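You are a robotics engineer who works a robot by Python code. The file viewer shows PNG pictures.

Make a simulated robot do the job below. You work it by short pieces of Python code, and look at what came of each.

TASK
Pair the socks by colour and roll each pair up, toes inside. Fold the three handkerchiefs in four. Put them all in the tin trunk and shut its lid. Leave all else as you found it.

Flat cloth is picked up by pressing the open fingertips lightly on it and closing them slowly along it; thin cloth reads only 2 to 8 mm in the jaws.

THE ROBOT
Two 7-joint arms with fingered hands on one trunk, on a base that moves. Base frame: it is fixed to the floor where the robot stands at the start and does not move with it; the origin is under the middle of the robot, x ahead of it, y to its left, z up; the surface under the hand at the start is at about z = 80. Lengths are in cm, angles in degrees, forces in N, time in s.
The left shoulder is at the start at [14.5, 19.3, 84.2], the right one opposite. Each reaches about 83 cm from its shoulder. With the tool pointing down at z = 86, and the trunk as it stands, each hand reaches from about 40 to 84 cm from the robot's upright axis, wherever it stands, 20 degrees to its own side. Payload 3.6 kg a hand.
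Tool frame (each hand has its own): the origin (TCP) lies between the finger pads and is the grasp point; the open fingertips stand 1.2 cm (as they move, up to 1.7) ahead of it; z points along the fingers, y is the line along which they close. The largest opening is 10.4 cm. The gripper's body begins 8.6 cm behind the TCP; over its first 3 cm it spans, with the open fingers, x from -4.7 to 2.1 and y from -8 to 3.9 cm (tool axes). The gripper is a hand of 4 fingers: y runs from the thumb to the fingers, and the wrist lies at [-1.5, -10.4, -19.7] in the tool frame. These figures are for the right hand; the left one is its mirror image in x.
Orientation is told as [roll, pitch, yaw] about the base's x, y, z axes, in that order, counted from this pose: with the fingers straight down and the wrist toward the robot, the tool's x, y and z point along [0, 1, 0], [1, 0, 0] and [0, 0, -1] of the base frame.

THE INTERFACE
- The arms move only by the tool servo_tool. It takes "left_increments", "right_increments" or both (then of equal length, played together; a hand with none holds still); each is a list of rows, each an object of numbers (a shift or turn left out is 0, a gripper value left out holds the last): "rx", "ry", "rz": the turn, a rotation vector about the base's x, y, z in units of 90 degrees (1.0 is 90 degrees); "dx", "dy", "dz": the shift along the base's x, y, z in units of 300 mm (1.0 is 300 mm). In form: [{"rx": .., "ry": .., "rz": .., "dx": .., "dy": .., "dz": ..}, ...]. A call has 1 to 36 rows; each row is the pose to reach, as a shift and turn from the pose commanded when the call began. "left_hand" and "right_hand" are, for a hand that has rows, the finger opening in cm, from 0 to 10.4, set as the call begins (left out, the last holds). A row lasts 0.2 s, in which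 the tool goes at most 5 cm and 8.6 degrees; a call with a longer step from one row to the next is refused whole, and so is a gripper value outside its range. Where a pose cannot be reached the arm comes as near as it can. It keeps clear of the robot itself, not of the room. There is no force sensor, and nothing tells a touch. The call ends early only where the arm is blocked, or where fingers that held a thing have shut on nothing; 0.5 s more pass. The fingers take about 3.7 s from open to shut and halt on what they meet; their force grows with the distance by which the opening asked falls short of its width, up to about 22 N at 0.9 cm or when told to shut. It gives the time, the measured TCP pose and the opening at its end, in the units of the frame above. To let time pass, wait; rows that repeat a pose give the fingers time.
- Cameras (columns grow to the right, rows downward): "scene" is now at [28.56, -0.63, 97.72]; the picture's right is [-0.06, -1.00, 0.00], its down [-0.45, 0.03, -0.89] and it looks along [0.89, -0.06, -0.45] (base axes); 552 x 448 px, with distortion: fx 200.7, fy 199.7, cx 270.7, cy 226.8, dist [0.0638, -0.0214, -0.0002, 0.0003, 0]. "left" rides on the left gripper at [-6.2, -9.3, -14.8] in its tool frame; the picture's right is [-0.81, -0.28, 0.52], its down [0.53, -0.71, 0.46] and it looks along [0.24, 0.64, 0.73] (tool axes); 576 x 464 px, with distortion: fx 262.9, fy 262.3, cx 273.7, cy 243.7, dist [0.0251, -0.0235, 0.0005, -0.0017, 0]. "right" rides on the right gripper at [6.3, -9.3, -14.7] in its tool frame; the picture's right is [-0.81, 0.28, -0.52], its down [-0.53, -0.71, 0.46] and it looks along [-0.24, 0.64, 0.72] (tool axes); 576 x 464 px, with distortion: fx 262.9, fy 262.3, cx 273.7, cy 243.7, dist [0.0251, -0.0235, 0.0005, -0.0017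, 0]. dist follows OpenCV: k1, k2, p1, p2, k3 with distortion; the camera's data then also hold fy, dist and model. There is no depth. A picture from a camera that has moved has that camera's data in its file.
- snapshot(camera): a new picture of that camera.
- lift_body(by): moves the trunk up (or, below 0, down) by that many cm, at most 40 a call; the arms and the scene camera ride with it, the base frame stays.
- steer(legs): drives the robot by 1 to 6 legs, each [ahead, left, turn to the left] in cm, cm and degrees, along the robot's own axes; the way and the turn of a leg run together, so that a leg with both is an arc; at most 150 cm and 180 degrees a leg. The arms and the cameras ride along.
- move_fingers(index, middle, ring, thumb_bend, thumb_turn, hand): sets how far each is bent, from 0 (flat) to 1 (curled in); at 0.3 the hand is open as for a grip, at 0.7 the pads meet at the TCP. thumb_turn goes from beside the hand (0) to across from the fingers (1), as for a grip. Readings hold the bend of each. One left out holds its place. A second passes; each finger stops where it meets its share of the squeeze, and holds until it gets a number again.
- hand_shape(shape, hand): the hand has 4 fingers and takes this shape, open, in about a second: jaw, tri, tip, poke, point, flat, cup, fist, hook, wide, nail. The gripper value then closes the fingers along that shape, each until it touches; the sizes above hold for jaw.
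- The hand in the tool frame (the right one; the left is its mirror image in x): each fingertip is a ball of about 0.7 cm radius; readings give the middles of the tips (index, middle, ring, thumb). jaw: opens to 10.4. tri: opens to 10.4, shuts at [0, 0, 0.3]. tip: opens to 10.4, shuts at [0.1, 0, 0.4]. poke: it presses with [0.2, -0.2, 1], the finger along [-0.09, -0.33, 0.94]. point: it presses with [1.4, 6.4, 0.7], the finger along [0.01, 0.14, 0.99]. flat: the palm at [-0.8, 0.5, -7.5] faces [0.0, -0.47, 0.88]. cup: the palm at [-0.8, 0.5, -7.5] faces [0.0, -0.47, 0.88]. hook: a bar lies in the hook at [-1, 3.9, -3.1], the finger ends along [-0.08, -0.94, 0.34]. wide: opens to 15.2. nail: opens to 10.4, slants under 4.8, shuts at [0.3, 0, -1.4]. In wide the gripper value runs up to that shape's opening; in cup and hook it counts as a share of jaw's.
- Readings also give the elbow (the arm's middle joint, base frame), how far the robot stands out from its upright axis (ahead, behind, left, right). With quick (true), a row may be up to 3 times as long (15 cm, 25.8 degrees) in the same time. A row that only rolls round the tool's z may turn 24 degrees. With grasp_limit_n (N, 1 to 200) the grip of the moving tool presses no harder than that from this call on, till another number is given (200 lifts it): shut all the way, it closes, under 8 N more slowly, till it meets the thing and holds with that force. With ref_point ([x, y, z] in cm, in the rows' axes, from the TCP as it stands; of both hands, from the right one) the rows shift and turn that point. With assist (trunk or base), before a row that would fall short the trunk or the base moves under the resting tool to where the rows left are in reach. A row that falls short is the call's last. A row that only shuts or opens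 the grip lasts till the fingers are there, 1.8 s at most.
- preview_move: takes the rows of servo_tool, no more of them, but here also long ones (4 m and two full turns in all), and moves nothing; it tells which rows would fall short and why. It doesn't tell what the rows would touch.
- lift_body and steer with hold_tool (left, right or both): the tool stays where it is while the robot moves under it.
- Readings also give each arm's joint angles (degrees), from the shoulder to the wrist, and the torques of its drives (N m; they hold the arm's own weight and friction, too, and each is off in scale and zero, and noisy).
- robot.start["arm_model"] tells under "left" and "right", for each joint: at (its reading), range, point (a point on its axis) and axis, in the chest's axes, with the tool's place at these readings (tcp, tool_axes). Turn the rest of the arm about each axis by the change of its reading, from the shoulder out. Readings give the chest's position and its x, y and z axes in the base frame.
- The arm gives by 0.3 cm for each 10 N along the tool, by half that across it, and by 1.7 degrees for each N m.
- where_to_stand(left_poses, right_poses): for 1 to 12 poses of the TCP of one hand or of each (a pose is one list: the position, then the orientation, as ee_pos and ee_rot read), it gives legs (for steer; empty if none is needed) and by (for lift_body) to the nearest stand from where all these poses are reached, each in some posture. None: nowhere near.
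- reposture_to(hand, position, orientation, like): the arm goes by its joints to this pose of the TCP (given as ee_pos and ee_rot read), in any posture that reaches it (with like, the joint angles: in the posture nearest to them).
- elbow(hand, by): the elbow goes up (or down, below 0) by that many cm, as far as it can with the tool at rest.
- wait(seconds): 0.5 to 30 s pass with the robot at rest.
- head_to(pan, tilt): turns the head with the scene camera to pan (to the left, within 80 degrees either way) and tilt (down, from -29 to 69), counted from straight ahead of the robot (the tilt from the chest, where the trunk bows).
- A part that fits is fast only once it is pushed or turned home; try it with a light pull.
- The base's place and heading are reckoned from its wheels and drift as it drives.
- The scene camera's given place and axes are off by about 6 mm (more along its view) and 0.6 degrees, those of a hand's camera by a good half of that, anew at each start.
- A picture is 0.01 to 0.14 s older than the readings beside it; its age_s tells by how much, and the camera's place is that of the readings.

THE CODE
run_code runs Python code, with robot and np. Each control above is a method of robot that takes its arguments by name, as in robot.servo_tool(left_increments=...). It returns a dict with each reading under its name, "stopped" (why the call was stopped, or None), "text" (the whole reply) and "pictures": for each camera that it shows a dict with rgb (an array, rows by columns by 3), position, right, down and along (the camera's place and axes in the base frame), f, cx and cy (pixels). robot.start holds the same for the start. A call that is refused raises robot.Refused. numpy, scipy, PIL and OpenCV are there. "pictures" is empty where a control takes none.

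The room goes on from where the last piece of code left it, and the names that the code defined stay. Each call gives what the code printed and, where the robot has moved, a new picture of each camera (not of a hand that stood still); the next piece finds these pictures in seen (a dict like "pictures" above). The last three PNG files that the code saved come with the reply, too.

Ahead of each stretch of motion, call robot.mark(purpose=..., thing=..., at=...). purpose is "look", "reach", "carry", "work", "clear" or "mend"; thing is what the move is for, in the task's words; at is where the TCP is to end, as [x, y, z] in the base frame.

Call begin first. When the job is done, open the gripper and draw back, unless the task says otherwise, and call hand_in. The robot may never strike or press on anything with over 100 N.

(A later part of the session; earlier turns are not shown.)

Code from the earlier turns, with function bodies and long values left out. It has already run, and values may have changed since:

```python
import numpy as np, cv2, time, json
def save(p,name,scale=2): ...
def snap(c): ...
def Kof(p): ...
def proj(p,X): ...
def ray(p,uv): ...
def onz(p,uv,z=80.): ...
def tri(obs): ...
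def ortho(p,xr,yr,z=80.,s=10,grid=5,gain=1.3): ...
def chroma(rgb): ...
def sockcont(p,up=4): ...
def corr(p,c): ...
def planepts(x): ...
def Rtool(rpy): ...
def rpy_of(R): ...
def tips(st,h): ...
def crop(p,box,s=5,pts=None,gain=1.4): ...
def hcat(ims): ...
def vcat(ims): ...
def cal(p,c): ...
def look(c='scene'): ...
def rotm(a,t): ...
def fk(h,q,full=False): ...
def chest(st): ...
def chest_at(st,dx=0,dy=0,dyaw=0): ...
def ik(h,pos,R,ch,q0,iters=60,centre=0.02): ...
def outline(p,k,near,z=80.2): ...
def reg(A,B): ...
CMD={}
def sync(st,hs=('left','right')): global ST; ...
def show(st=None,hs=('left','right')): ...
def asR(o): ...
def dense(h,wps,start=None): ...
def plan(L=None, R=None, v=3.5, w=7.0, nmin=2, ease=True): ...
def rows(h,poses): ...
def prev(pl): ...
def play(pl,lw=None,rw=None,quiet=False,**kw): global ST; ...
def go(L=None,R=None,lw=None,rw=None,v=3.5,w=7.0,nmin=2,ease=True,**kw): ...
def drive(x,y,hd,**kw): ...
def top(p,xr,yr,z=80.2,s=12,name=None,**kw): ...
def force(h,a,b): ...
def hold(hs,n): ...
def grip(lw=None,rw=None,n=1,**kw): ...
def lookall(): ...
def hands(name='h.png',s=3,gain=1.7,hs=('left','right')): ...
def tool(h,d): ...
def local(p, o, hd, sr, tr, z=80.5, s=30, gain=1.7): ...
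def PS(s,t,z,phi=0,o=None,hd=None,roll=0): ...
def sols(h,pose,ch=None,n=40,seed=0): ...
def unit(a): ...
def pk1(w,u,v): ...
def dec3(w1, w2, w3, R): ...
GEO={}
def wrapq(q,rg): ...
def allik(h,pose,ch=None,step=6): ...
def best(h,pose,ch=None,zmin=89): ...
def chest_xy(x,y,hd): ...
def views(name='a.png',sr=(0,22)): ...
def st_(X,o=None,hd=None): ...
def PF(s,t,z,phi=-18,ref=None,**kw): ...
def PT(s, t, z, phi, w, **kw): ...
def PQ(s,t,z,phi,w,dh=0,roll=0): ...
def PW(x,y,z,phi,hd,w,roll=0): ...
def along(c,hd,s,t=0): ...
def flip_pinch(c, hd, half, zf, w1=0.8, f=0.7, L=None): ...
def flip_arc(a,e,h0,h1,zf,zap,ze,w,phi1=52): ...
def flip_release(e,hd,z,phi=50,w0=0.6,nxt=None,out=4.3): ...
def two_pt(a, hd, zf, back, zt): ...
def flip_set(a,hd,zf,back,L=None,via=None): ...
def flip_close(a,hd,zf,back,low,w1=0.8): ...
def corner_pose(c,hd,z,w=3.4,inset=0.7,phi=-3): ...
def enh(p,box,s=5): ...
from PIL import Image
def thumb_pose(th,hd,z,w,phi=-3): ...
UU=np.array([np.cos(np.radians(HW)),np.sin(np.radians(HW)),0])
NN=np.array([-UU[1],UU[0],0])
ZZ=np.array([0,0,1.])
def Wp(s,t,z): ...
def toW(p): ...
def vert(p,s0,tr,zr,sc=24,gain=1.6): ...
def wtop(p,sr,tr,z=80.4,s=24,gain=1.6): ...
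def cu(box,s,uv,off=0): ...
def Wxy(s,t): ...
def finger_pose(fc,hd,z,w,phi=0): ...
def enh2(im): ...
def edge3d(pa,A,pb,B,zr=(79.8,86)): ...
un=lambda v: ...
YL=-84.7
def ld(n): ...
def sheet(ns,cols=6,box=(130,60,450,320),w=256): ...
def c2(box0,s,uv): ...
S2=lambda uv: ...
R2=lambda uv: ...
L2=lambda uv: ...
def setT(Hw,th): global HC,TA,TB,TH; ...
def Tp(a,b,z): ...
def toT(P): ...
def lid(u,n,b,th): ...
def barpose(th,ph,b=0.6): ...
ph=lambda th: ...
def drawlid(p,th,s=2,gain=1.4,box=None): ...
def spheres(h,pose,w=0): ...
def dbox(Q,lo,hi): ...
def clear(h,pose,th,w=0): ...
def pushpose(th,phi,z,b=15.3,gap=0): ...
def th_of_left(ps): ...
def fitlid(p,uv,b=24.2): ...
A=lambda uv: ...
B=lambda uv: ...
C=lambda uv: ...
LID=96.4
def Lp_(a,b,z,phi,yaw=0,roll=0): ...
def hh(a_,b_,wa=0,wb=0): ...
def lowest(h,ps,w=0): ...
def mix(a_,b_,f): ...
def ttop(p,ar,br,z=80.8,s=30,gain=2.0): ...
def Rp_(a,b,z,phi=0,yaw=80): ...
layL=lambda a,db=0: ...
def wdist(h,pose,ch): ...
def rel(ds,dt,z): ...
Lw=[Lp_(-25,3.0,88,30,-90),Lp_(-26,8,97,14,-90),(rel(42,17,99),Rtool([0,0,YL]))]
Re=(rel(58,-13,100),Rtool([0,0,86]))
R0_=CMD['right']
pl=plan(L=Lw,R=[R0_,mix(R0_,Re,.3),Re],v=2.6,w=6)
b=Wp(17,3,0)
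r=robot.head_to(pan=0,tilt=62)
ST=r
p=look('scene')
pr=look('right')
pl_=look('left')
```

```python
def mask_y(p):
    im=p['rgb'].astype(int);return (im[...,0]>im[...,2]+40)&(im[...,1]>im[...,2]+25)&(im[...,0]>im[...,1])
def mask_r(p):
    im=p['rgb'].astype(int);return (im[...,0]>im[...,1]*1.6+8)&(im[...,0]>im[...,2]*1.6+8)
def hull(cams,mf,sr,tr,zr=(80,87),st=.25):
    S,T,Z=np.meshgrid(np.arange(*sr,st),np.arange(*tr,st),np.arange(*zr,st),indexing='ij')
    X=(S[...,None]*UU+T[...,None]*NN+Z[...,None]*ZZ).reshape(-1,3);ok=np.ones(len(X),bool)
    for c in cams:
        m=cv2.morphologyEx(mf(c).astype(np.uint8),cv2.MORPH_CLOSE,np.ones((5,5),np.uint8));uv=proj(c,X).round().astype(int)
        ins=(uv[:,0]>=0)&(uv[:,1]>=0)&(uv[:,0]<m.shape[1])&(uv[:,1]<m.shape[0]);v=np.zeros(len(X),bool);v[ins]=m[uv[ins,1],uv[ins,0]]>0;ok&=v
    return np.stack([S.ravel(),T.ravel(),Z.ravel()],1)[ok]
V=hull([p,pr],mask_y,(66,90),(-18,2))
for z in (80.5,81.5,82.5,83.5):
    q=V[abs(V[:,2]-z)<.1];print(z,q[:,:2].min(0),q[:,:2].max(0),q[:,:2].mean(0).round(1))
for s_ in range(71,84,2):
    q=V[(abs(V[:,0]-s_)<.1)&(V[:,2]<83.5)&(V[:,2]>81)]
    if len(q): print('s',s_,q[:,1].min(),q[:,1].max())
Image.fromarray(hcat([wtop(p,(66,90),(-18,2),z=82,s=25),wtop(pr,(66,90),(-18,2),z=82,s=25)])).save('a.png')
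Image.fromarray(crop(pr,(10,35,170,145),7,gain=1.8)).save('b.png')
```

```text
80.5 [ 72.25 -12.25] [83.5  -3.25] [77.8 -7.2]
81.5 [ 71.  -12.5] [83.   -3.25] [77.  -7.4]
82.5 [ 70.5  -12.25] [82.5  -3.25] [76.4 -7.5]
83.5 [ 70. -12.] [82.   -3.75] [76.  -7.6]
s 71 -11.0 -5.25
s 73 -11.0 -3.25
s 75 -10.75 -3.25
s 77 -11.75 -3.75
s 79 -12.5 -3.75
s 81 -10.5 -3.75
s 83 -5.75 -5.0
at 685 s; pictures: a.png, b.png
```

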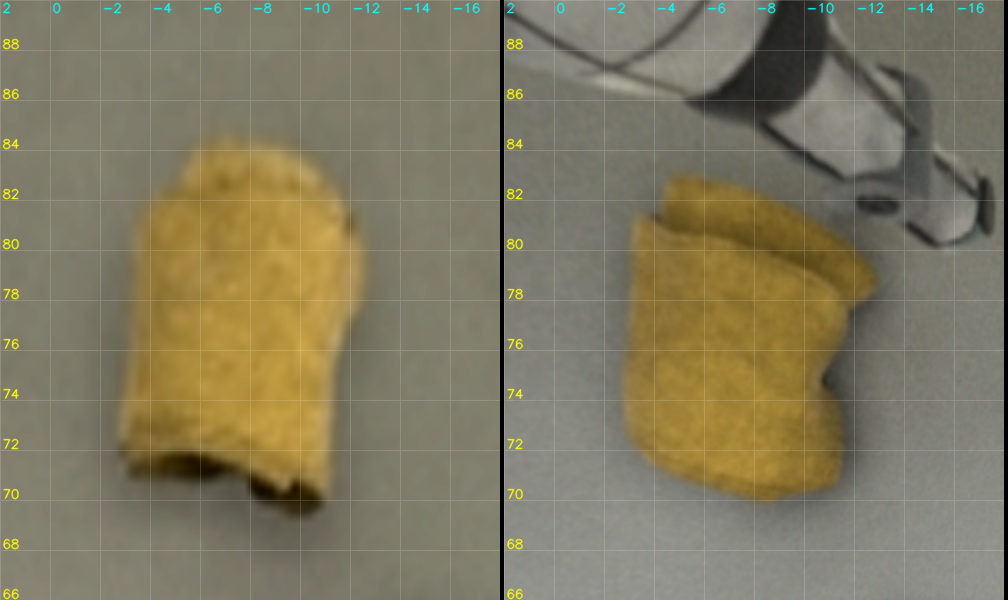

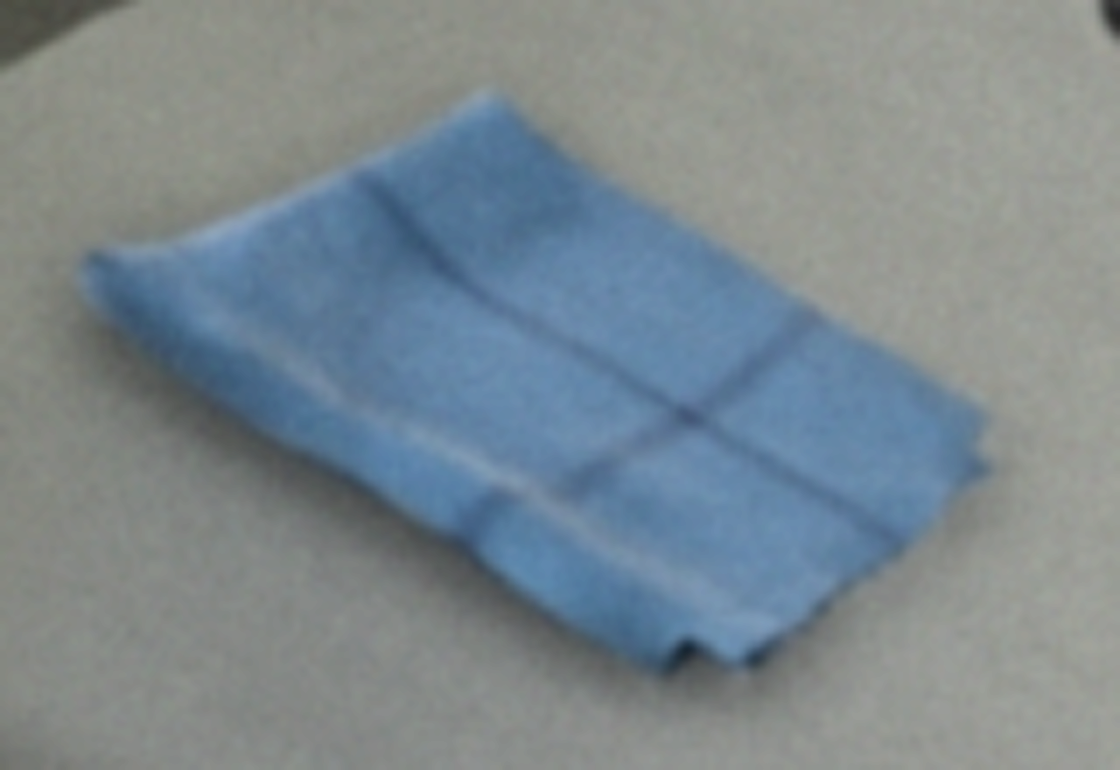

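```python
RB=Rtool([0,-1.2,-89.5]);PB=Wp(46.8,16.6,80.95)
RY=Rtool([0,0,87.5]);PY=Wp(75.6,-7.15,81.55)
pl=plan(L=[(Wp(47.6,16.7,88),Rtool([0,0,-89])),(PB+[0,0,2],RB),(PB,RB)],R=[(PY+[0,0,8],RY),(PY+[0,0,2.4],RY),(PY,RY)],v=2.0,w=5)
if prev(pl):
    robot.mark(purpose='reach',thing='blue handkerchief and yellow sock roll',at=PB.round(1).tolist())
    play(pl,lw=4.9)
    p=look('scene');pr=look('right');pl_=look('left')
    print([toW(x).round(2) for x in tips(ST,'left')])
    Image.fromarray(crop(pl_,(170,190,460,464),3,gain=1.8,pts=tips(ST,'left'))).save('a.png')
    Image.fromarray(crop(pr,(150,170,420,440),3,gain=1.8,pts=tips(ST,'right'))).save('b.png')
    Image.fromarray(crop(p,(120,120,350,310),4,gain=1.6)).save('c.png')
```

```text
15 rows: every row is in reach
left fingertips at the last pose, as now bent (base frame): [[44.5, 17.6, 80.6], [46.2, 17.7, 80.6], [47.8, 17.7, 81.0], [45.0, 24.1, 80.6]]
right fingertips at the last pose, as now bent (base frame): [[75.6, 5.7, 81.2], [77.3, 5.8, 81.1], [79.0, 5.8, 81.5], [75.7, -6.1, 81.3]]
t 688.3 stopped None base [17.05, 3.95, 5.0] chest [21.65, 3.98, 118.2] out [64.0, 26.0, 55.0, 38.0]
left [45.09, 20.85, 81.28] [0.2, -0.7, -89.2] cmd [45.07 20.85 80.95] w 4.98 q [71.3, 71.5, -74.7, 129.9, 87.8, -48.0, -47.9] el [28.3, 52.8, 108.7]
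   tips [[44.58, 17.7, 80.94], [46.29, 17.66, 80.94], [47.8, 17.71, 81.33], [45.02, 24.19, 80.92]] tq [4.41, 4.75, 2.77, 0.6, -0.31, 0.01, -0.11]
right [75.91, -0.14, 81.49] [0.1, 0.0, 87.5] cmd [75.94 -0.14 81.55] w 10.21 q [83.8, 25.2, -54.3, 62.0, 86.0, -71.2, -60.6] el [51.3, -23.8, 102.3]
   tips [[75.54, 5.72, 81.15], [77.29, 5.74, 81.16], [79.0, 5.69, 81.42], [75.64, -6.13, 81.32]] tq [17.71, 0.42, 5.03, 3.77, 0.55, 0.31, -0.01]
[array([46.02, 13.5 , 80.94]), array([47.72, 13.31, 80.94]), array([49.24, 13.22, 81.33]), array([47.07, 19.92, 80.92])]
at 688 s; pictures: scene, right, left, a.png, b.png, c.png
```

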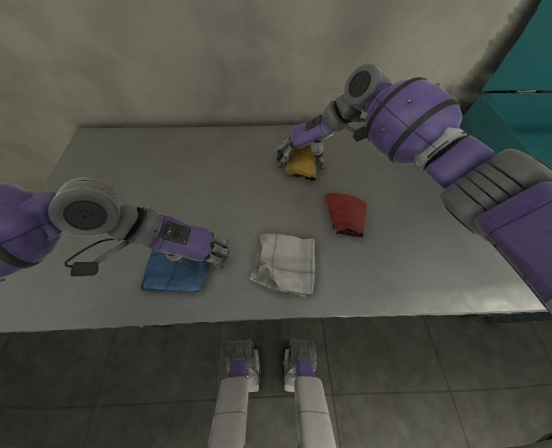

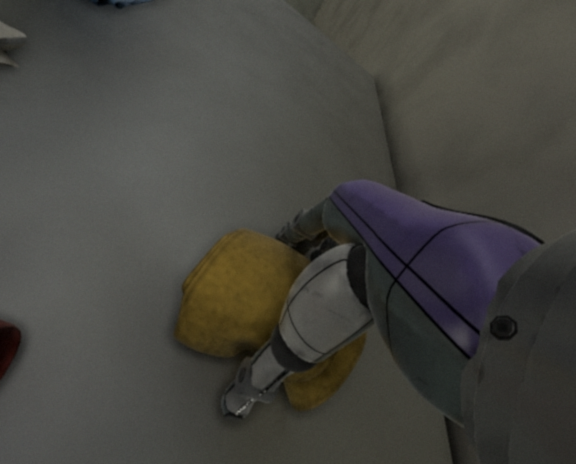

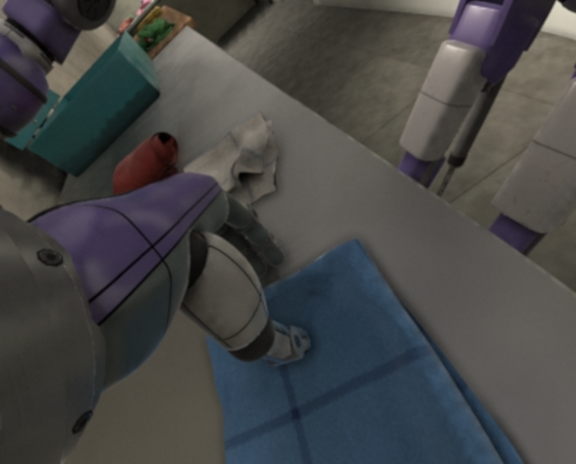

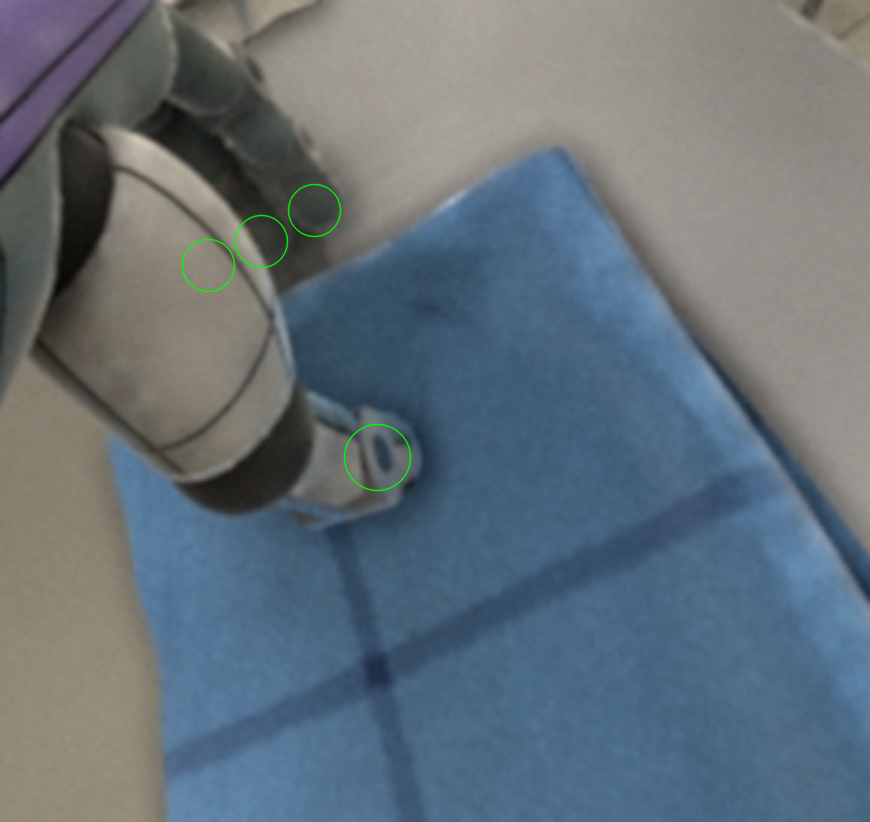

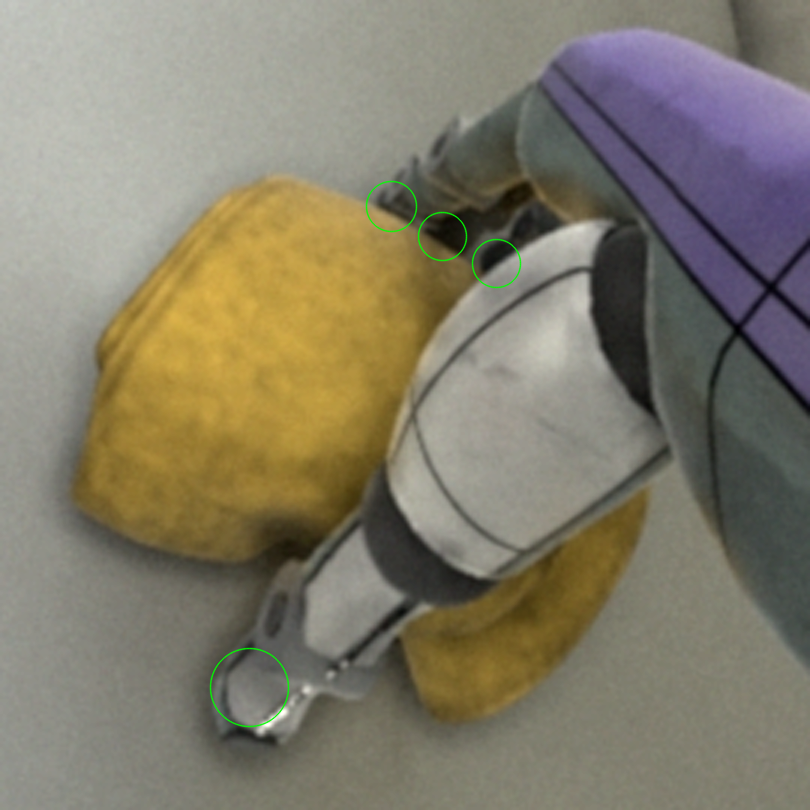

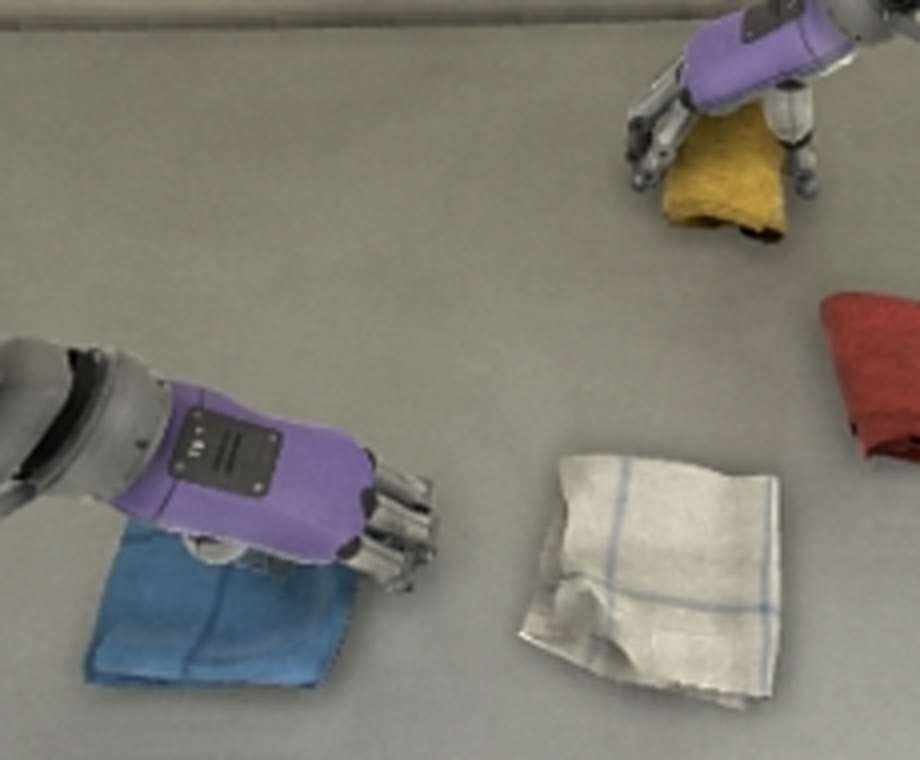

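```python
P0=CMD['left'][0].copy();P=Wp(47.0,18.85,80.98);RB2=Rtool([0,0.8,-89.5])
robot.mark(purpose='reach',thing='blue handkerchief and yellow sock roll',at=P.round(1).tolist())
fr=[.04,.14,.26,.38,.5,.62,.74,.86,.96,1,1,1]
play({'left':[(P0+(P-P0)*f,RB2) for f in fr],'right':[CMD['right']]*len(fr)},lw=0,rw=4.2,grasp_limit_n=10)
p=look('scene');pr=look('right');pl_=look('left')
print([toW(x).round(2) for x in tips(ST,'left')])
Image.fromarray(crop(pl_,(170,190,500,464),3,gain=1.8,pts=tips(ST,'left'))).save('a.png')
Image.fromarray(crop(pr,(150,170,420,440),3,gain=1.8,pts=tips(ST,'right'))).save('b.png')
Image.fromarray(wtop(pl_,(36,60),(8,34),z=80.6,s=30)).save('c.png')
```

```text
t 691.2 stopped None base [17.05, 3.95, 5.0] chest [21.67, 4.0, 118.19] out [64.0, 26.0, 55.0, 38.0]
left [45.1, 23.16, 81.3] [0.0, 0.8, -89.3] cmd [45.06 23.11 80.98] w 0.0 q [71.3, 74.3, -74.0, 128.9, 90.6, -49.2, -51.9] el [27.3, 53.3, 109.7]
   tips [[44.33, 22.86, 80.97], [46.2, 22.9, 80.79], [47.9, 23.23, 81.21], [45.2, 24.38, 80.93]] tq [4.49, 5.67, 3.32, 0.96, 0.02, -0.09, -0.09]
right [75.94, -0.11, 81.56] [0.1, 0.0, 87.5] cmd [75.94 -0.14 81.55] w 2.72 q [83.9, 25.2, -54.3, 62.1, 86.0, -71.2, -60.5] el [51.3, -23.8, 102.4]
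   tips [[75.41, 1.54, 81.18], [77.12, 1.58, 81.22], [78.85, 0.95, 81.51], [75.81, -2.71, 81.29]] tq [17.6, 0.89, 4.79, 3.62, 0.48, 0.23, -0.03]
[array([46.26, 18.66, 80.97]), array([48.12, 18.53, 80.79]), array([49.84, 18.7 , 81.21]), array([47.25, 20.1 , 80.93])]
at 692 s; pictures: scene, right, left, a.png, b.png, c.png
```

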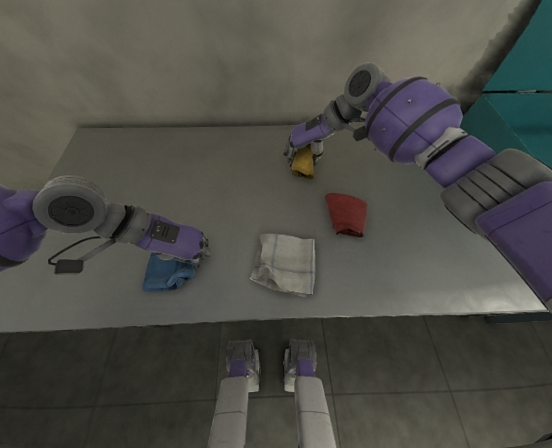

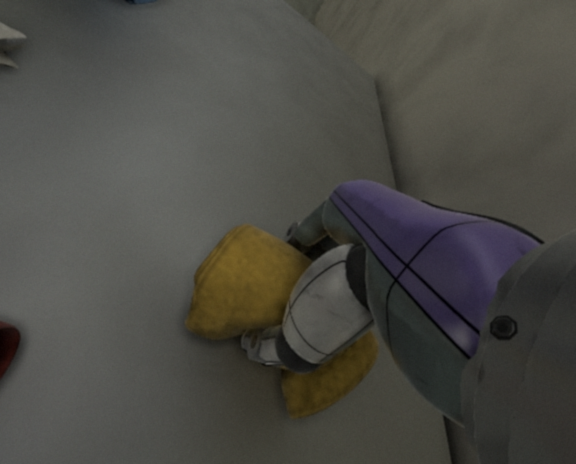

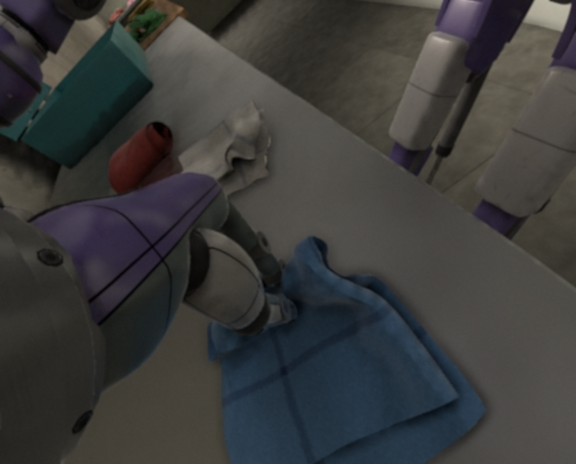

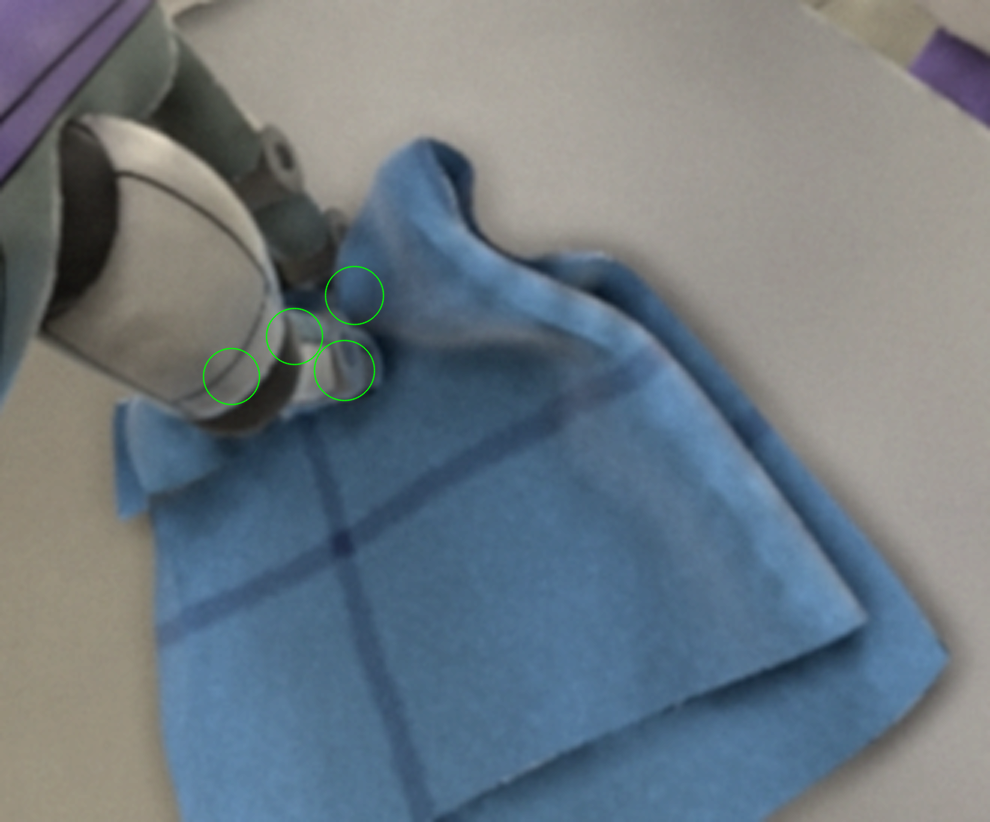

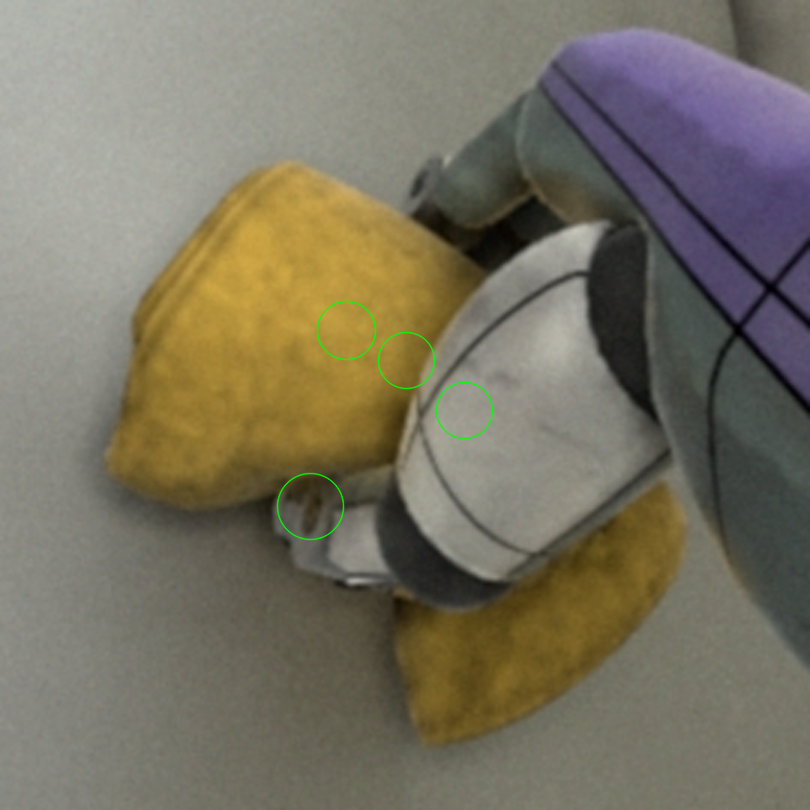

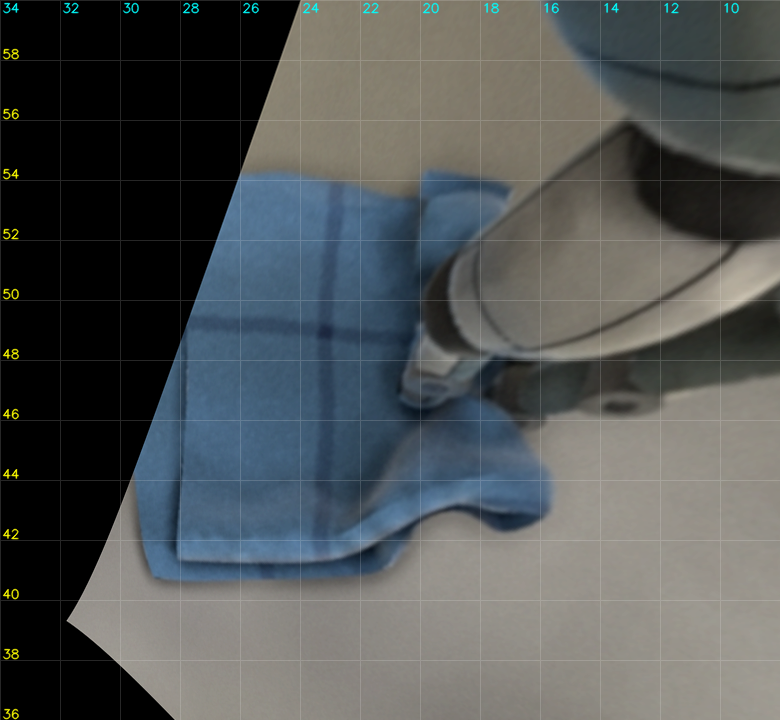

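```python
Lw=[(Wp(47.1,19.8,84.5),RB2),(Wp(47.6,22.5,90),Rtool([0,2,-89])),(Wp(54,24.5,99),Rtool([0,3,-82])),(rel(47,22,106),Rtool([0,3,-76]))]
Rw=[(PY+[0,0,2.5],RY),(PY+[0,0,8],RY),(Wp(72.5,-8.5,96),RY),(rel(52,-12,100.5),Rtool([0,0,88]))]
pl=plan(L=Lw,R=Rw,v=1.7,w=4)
if prev(pl):
    robot.mark(purpose='carry',thing='blue handkerchief and yellow sock roll',at=Lw[-1][0].round(1).tolist())
    play(pl)
    p=look('scene');pr=look('right');pl_=look('left')
    Image.fromarray(crop(pl_,(170,190,460,464),3,gain=1.8)).save('a.png')
    Image.fromarray(crop(pr,(0,0,420,440),2,gain=1.8)).save('b.png')
    Image.fromarray(crop(p,(60,20,420,260),3,gain=1.6)).save('c.png')
```

```text
22 rows: every row is in reach
left fingertips at the last pose, as now bent (base frame): [[61.2, 29.8, 105.6], [63.0, 30.2, 105.5], [64.5, 30.9, 105.9], [61.7, 31.4, 105.6]]
right fingertips at the last pose, as now bent (base frame): [[69.4, -1.5, 100.1], [71.1, -1.5, 100.2], [72.8, -2.0, 100.5], [69.8, -5.7, 100.2]]
t 700.1 stopped None base [17.06, 3.95, 5.0] chest [21.7, 4.01, 118.23] out [58.0, 26.0, 52.0, 45.0]
left [61.82, 30.23, 106.03] [-0.1, 3.0, -76.3] cmd [ 61.82  30.2  106.  ] w 0.0 q [103.8, 59.9, -54.4, 98.6, 109.9, -89.1, -40.7] el [36.9, 50.6, 114.7]
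   tips [[61.28, 29.67, 105.59], [63.04, 30.17, 105.49], [64.49, 30.92, 105.98], [61.67, 31.27, 105.73]] tq [10.5, 1.92, 7.34, -0.13, 0.6, 0.18, -0.04]
right [69.92, -3.2, 100.52] [0.1, 0.0, 88.0] cmd [ 69.94  -3.2  100.5 ] w 1.76 q [93.5, 39.1, -47.4, 91.8, 93.9, -86.9, -36.9] el [50.8, -30.8, 108.6]
   tips [[69.3, -1.99, 100.04], [71.03, -2.02, 100.11], [72.82, -2.54, 100.39], [69.84, -5.58, 100.22]] tq [16.23, 0.92, 6.25, 2.04, 0.46, 0.49, -0.01]
at 700 s; pictures: scene, right, left, a.png, b.png, c.png
```

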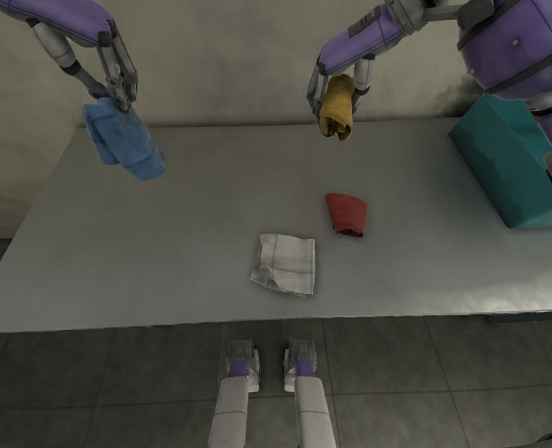

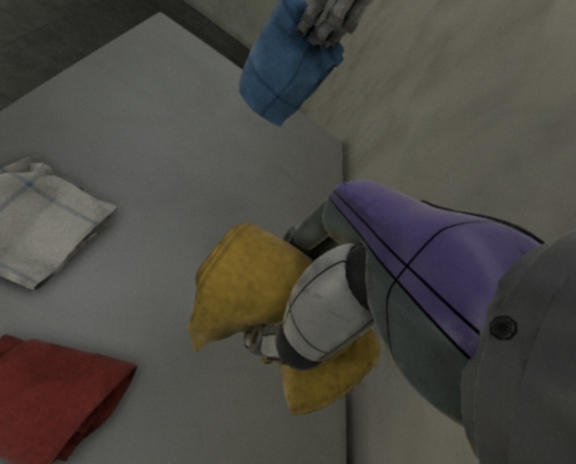

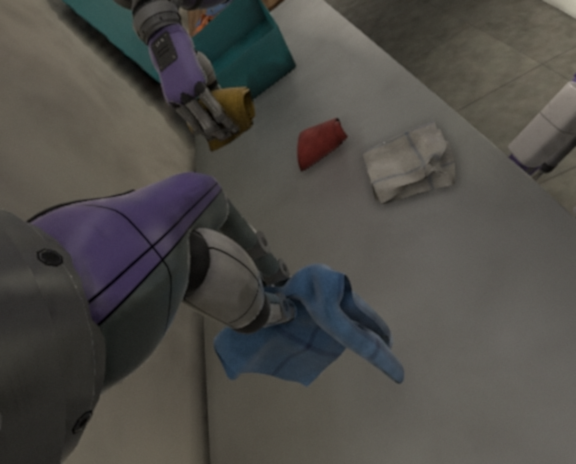

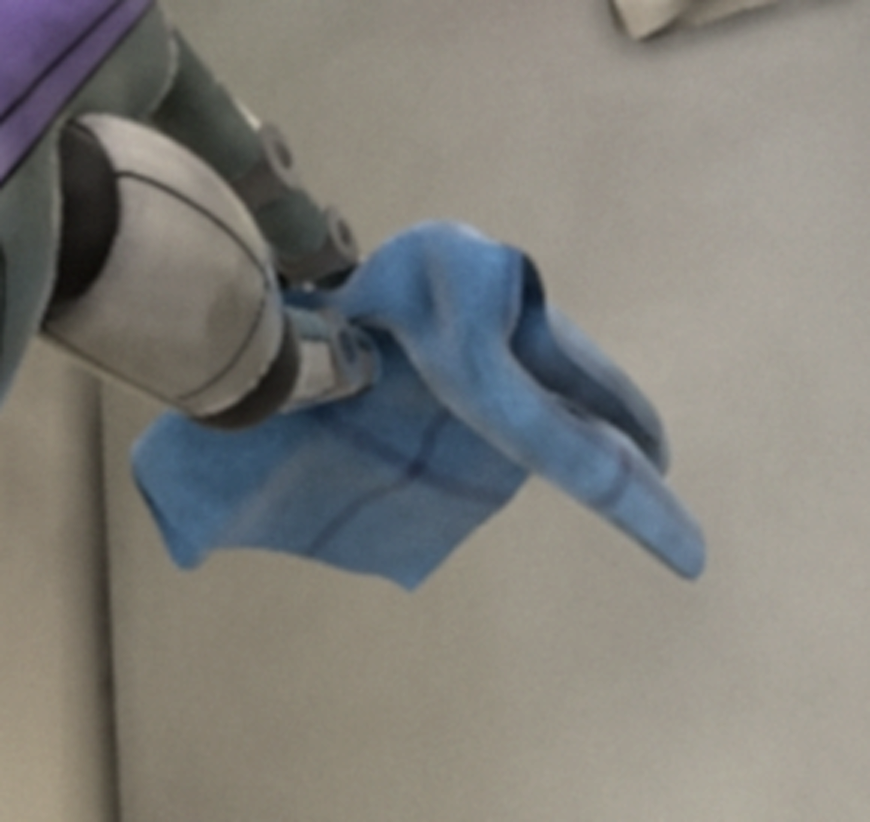

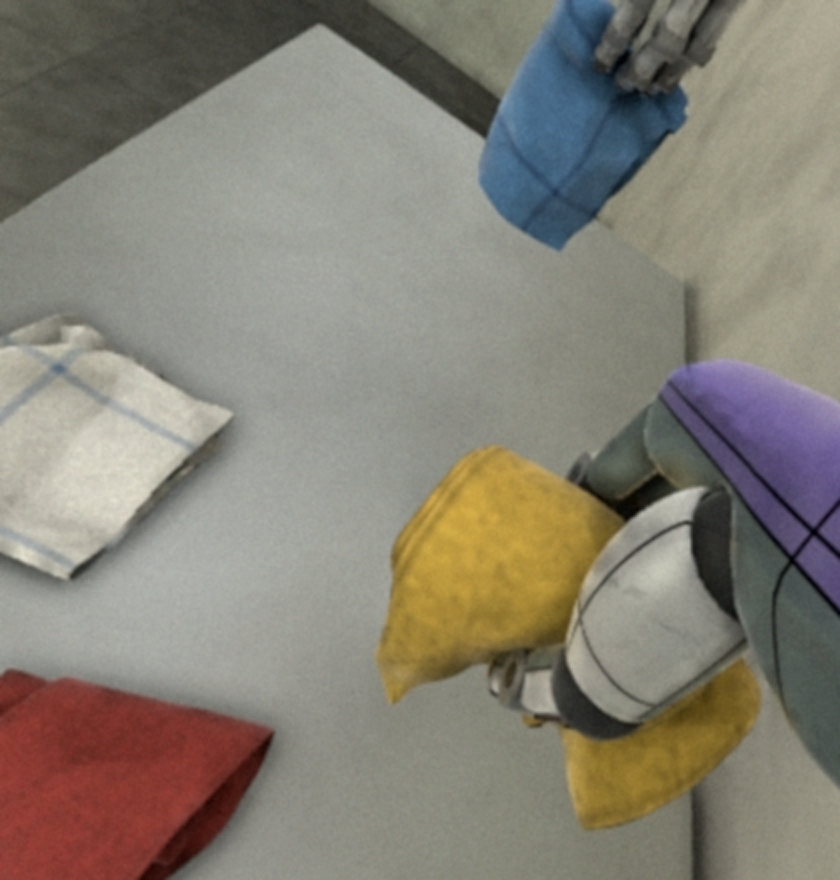

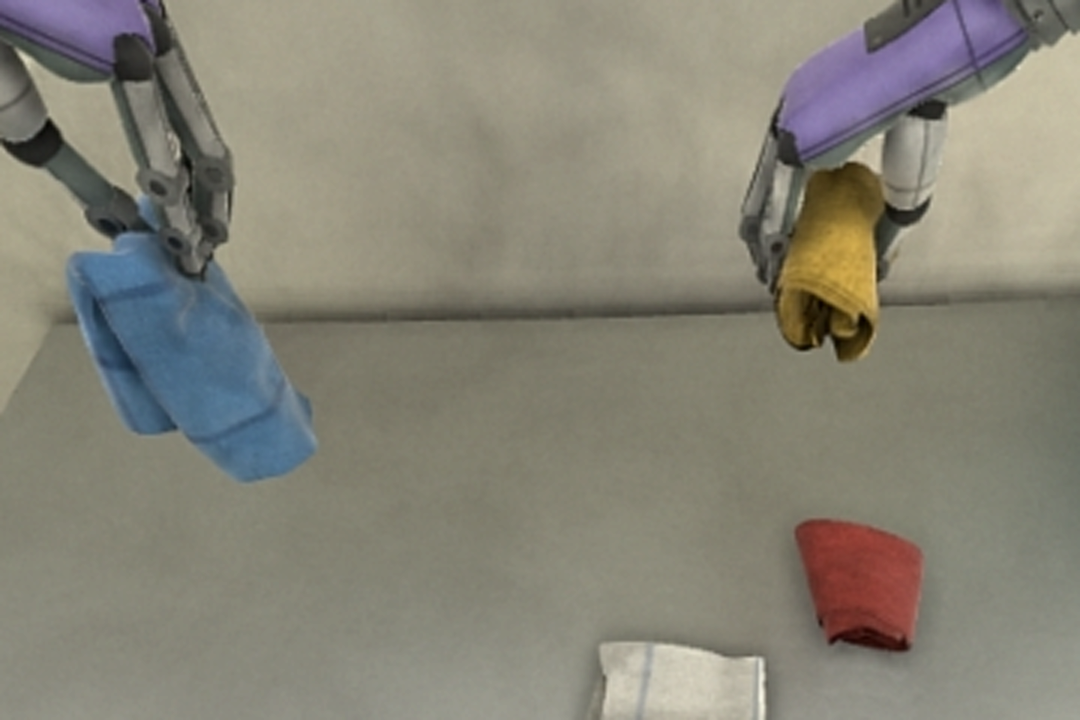

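```python
A=lambda uv:(pl_,cu((170,190),3,uv));B=lambda uv:(pr,cu((0,0),2,uv));C=lambda uv:(p,cu((60,20),3,uv))
P0,R0l=CMD['left']
for nm,obs in dict(Ffar=[B((560,248)),C((310,405))],Fstripe=[B((527,226)),C((312,447))],Fnear=[A((665,470)),C((248,480))],Tnear=[A((695,577)),C((135,433))],top=[A((520,250)),C((72,258))]).items():
    X,e=tri(obs);print(nm,toW(X).round(1),((X-P0)@R0l).round(1),e)
```

```text
Ffar [68.2 25.3 92.7] [ 4.   0.4 13.2] [0.34 0.34]
Fstripe [64.8 24.7 92.6] [ 0.5  0.4 13.4] [0.73 0.73]
Fnear [60.1 27.3 93.2] [-3.8 -2.9 13. ] [0.34 0.34]
Tnear [59.7 30.7 98.1] [-3.6 -6.5  8.3] [0.06 0.06]
top [ 59.3  25.6 108.5] [-4.8 -2.2 -2.4] [0.21 0.21]
at 700 s; pictures: none, as the robot has not moved
```

```python
robot.mark(purpose='carry',thing='blue handkerchief and yellow sock roll',at=Tp(-10,17,95).round(1).tolist())
go(L=[(CMD['left'][0]+[0,0,3],CMD['left'][1])],v=1.5,quiet=True)
b=Wp(20.5,-72.5,0);drive(b[0],b[1],5.3-10)
r=robot.head_to(pan=8,tilt=56);ST=r
p=look('scene');pr=look('right');pl_=look('left')
def drawbox(p,s=2,gain=1.6,box=None):
    H,Wd=p['rgb'].shape[:2];box=box or (0,0,Wd,H);im=crop(p,box,s,gain=gain).copy()
    c=[(-34.3,23.8),(-1.0,23.8),(-1.0,-23.8),(-34.3,-23.8)]
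    for i in range(4):
        for q in proj(p,np.linspace(Tp(*c[i],91.8),Tp(*c[(i+1)%4],91.8),14)):
            if q[0]>-1e3: cv2.circle(im,(int((q[0]-box[0]+.5)*s),int((q[1]-box[1]+.5)*s)),2,(255,60,60),-1)
    return im
Image.fromarray(drawbox(p)).save('a.png');Image.fromarray(drawbox(pr,gain=1.9)).save('b.png');Image.fromarray(drawbox(pl_,gain=1.9)).save('c.png')
```

```text
t 725.1 stopped None base [27.28, -69.77, -4.7] chest [32.43, -70.13, 118.23] out [58.0, 26.0, 52.0, 45.0]
left [76.42, -51.08, 109.01] [-0.1, 3.0, -85.5] cmd [ 76.42 -51.08 109.01] w 0.0 q [107.3, 58.4, -53.1, 96.9, 110.8, -92.7, -38.4] el [56.1, -27.2, 115.7]
   tips [[75.79, -51.55, 108.57], [77.61, -51.33, 108.47], [79.17, -50.83, 108.96], [76.44, -50.03, 108.71]] tq [10.44, 1.98, 6.31, 0.37, 0.58, 0.29, -0.04]
right [78.78, -85.35, 100.52] [0.1, 0.0, 78.3] cmd [ 78.78 -85.35 100.52] w 1.74 q [93.5, 39.0, -47.4, 91.6, 93.8, -86.9, -37.0] el [55.3, -109.3, 108.6]
   tips [[78.43, -84.08, 100.22], [80.07, -84.37, 100.11], [81.58, -85.37, 100.55], [78.29, -87.59, 100.25]] tq [16.65, 1.24, 6.3, 2.4, 0.46, 0.52, 0.03]
at 726 s; pictures: scene, right, left, a.png, b.png, c.png
```

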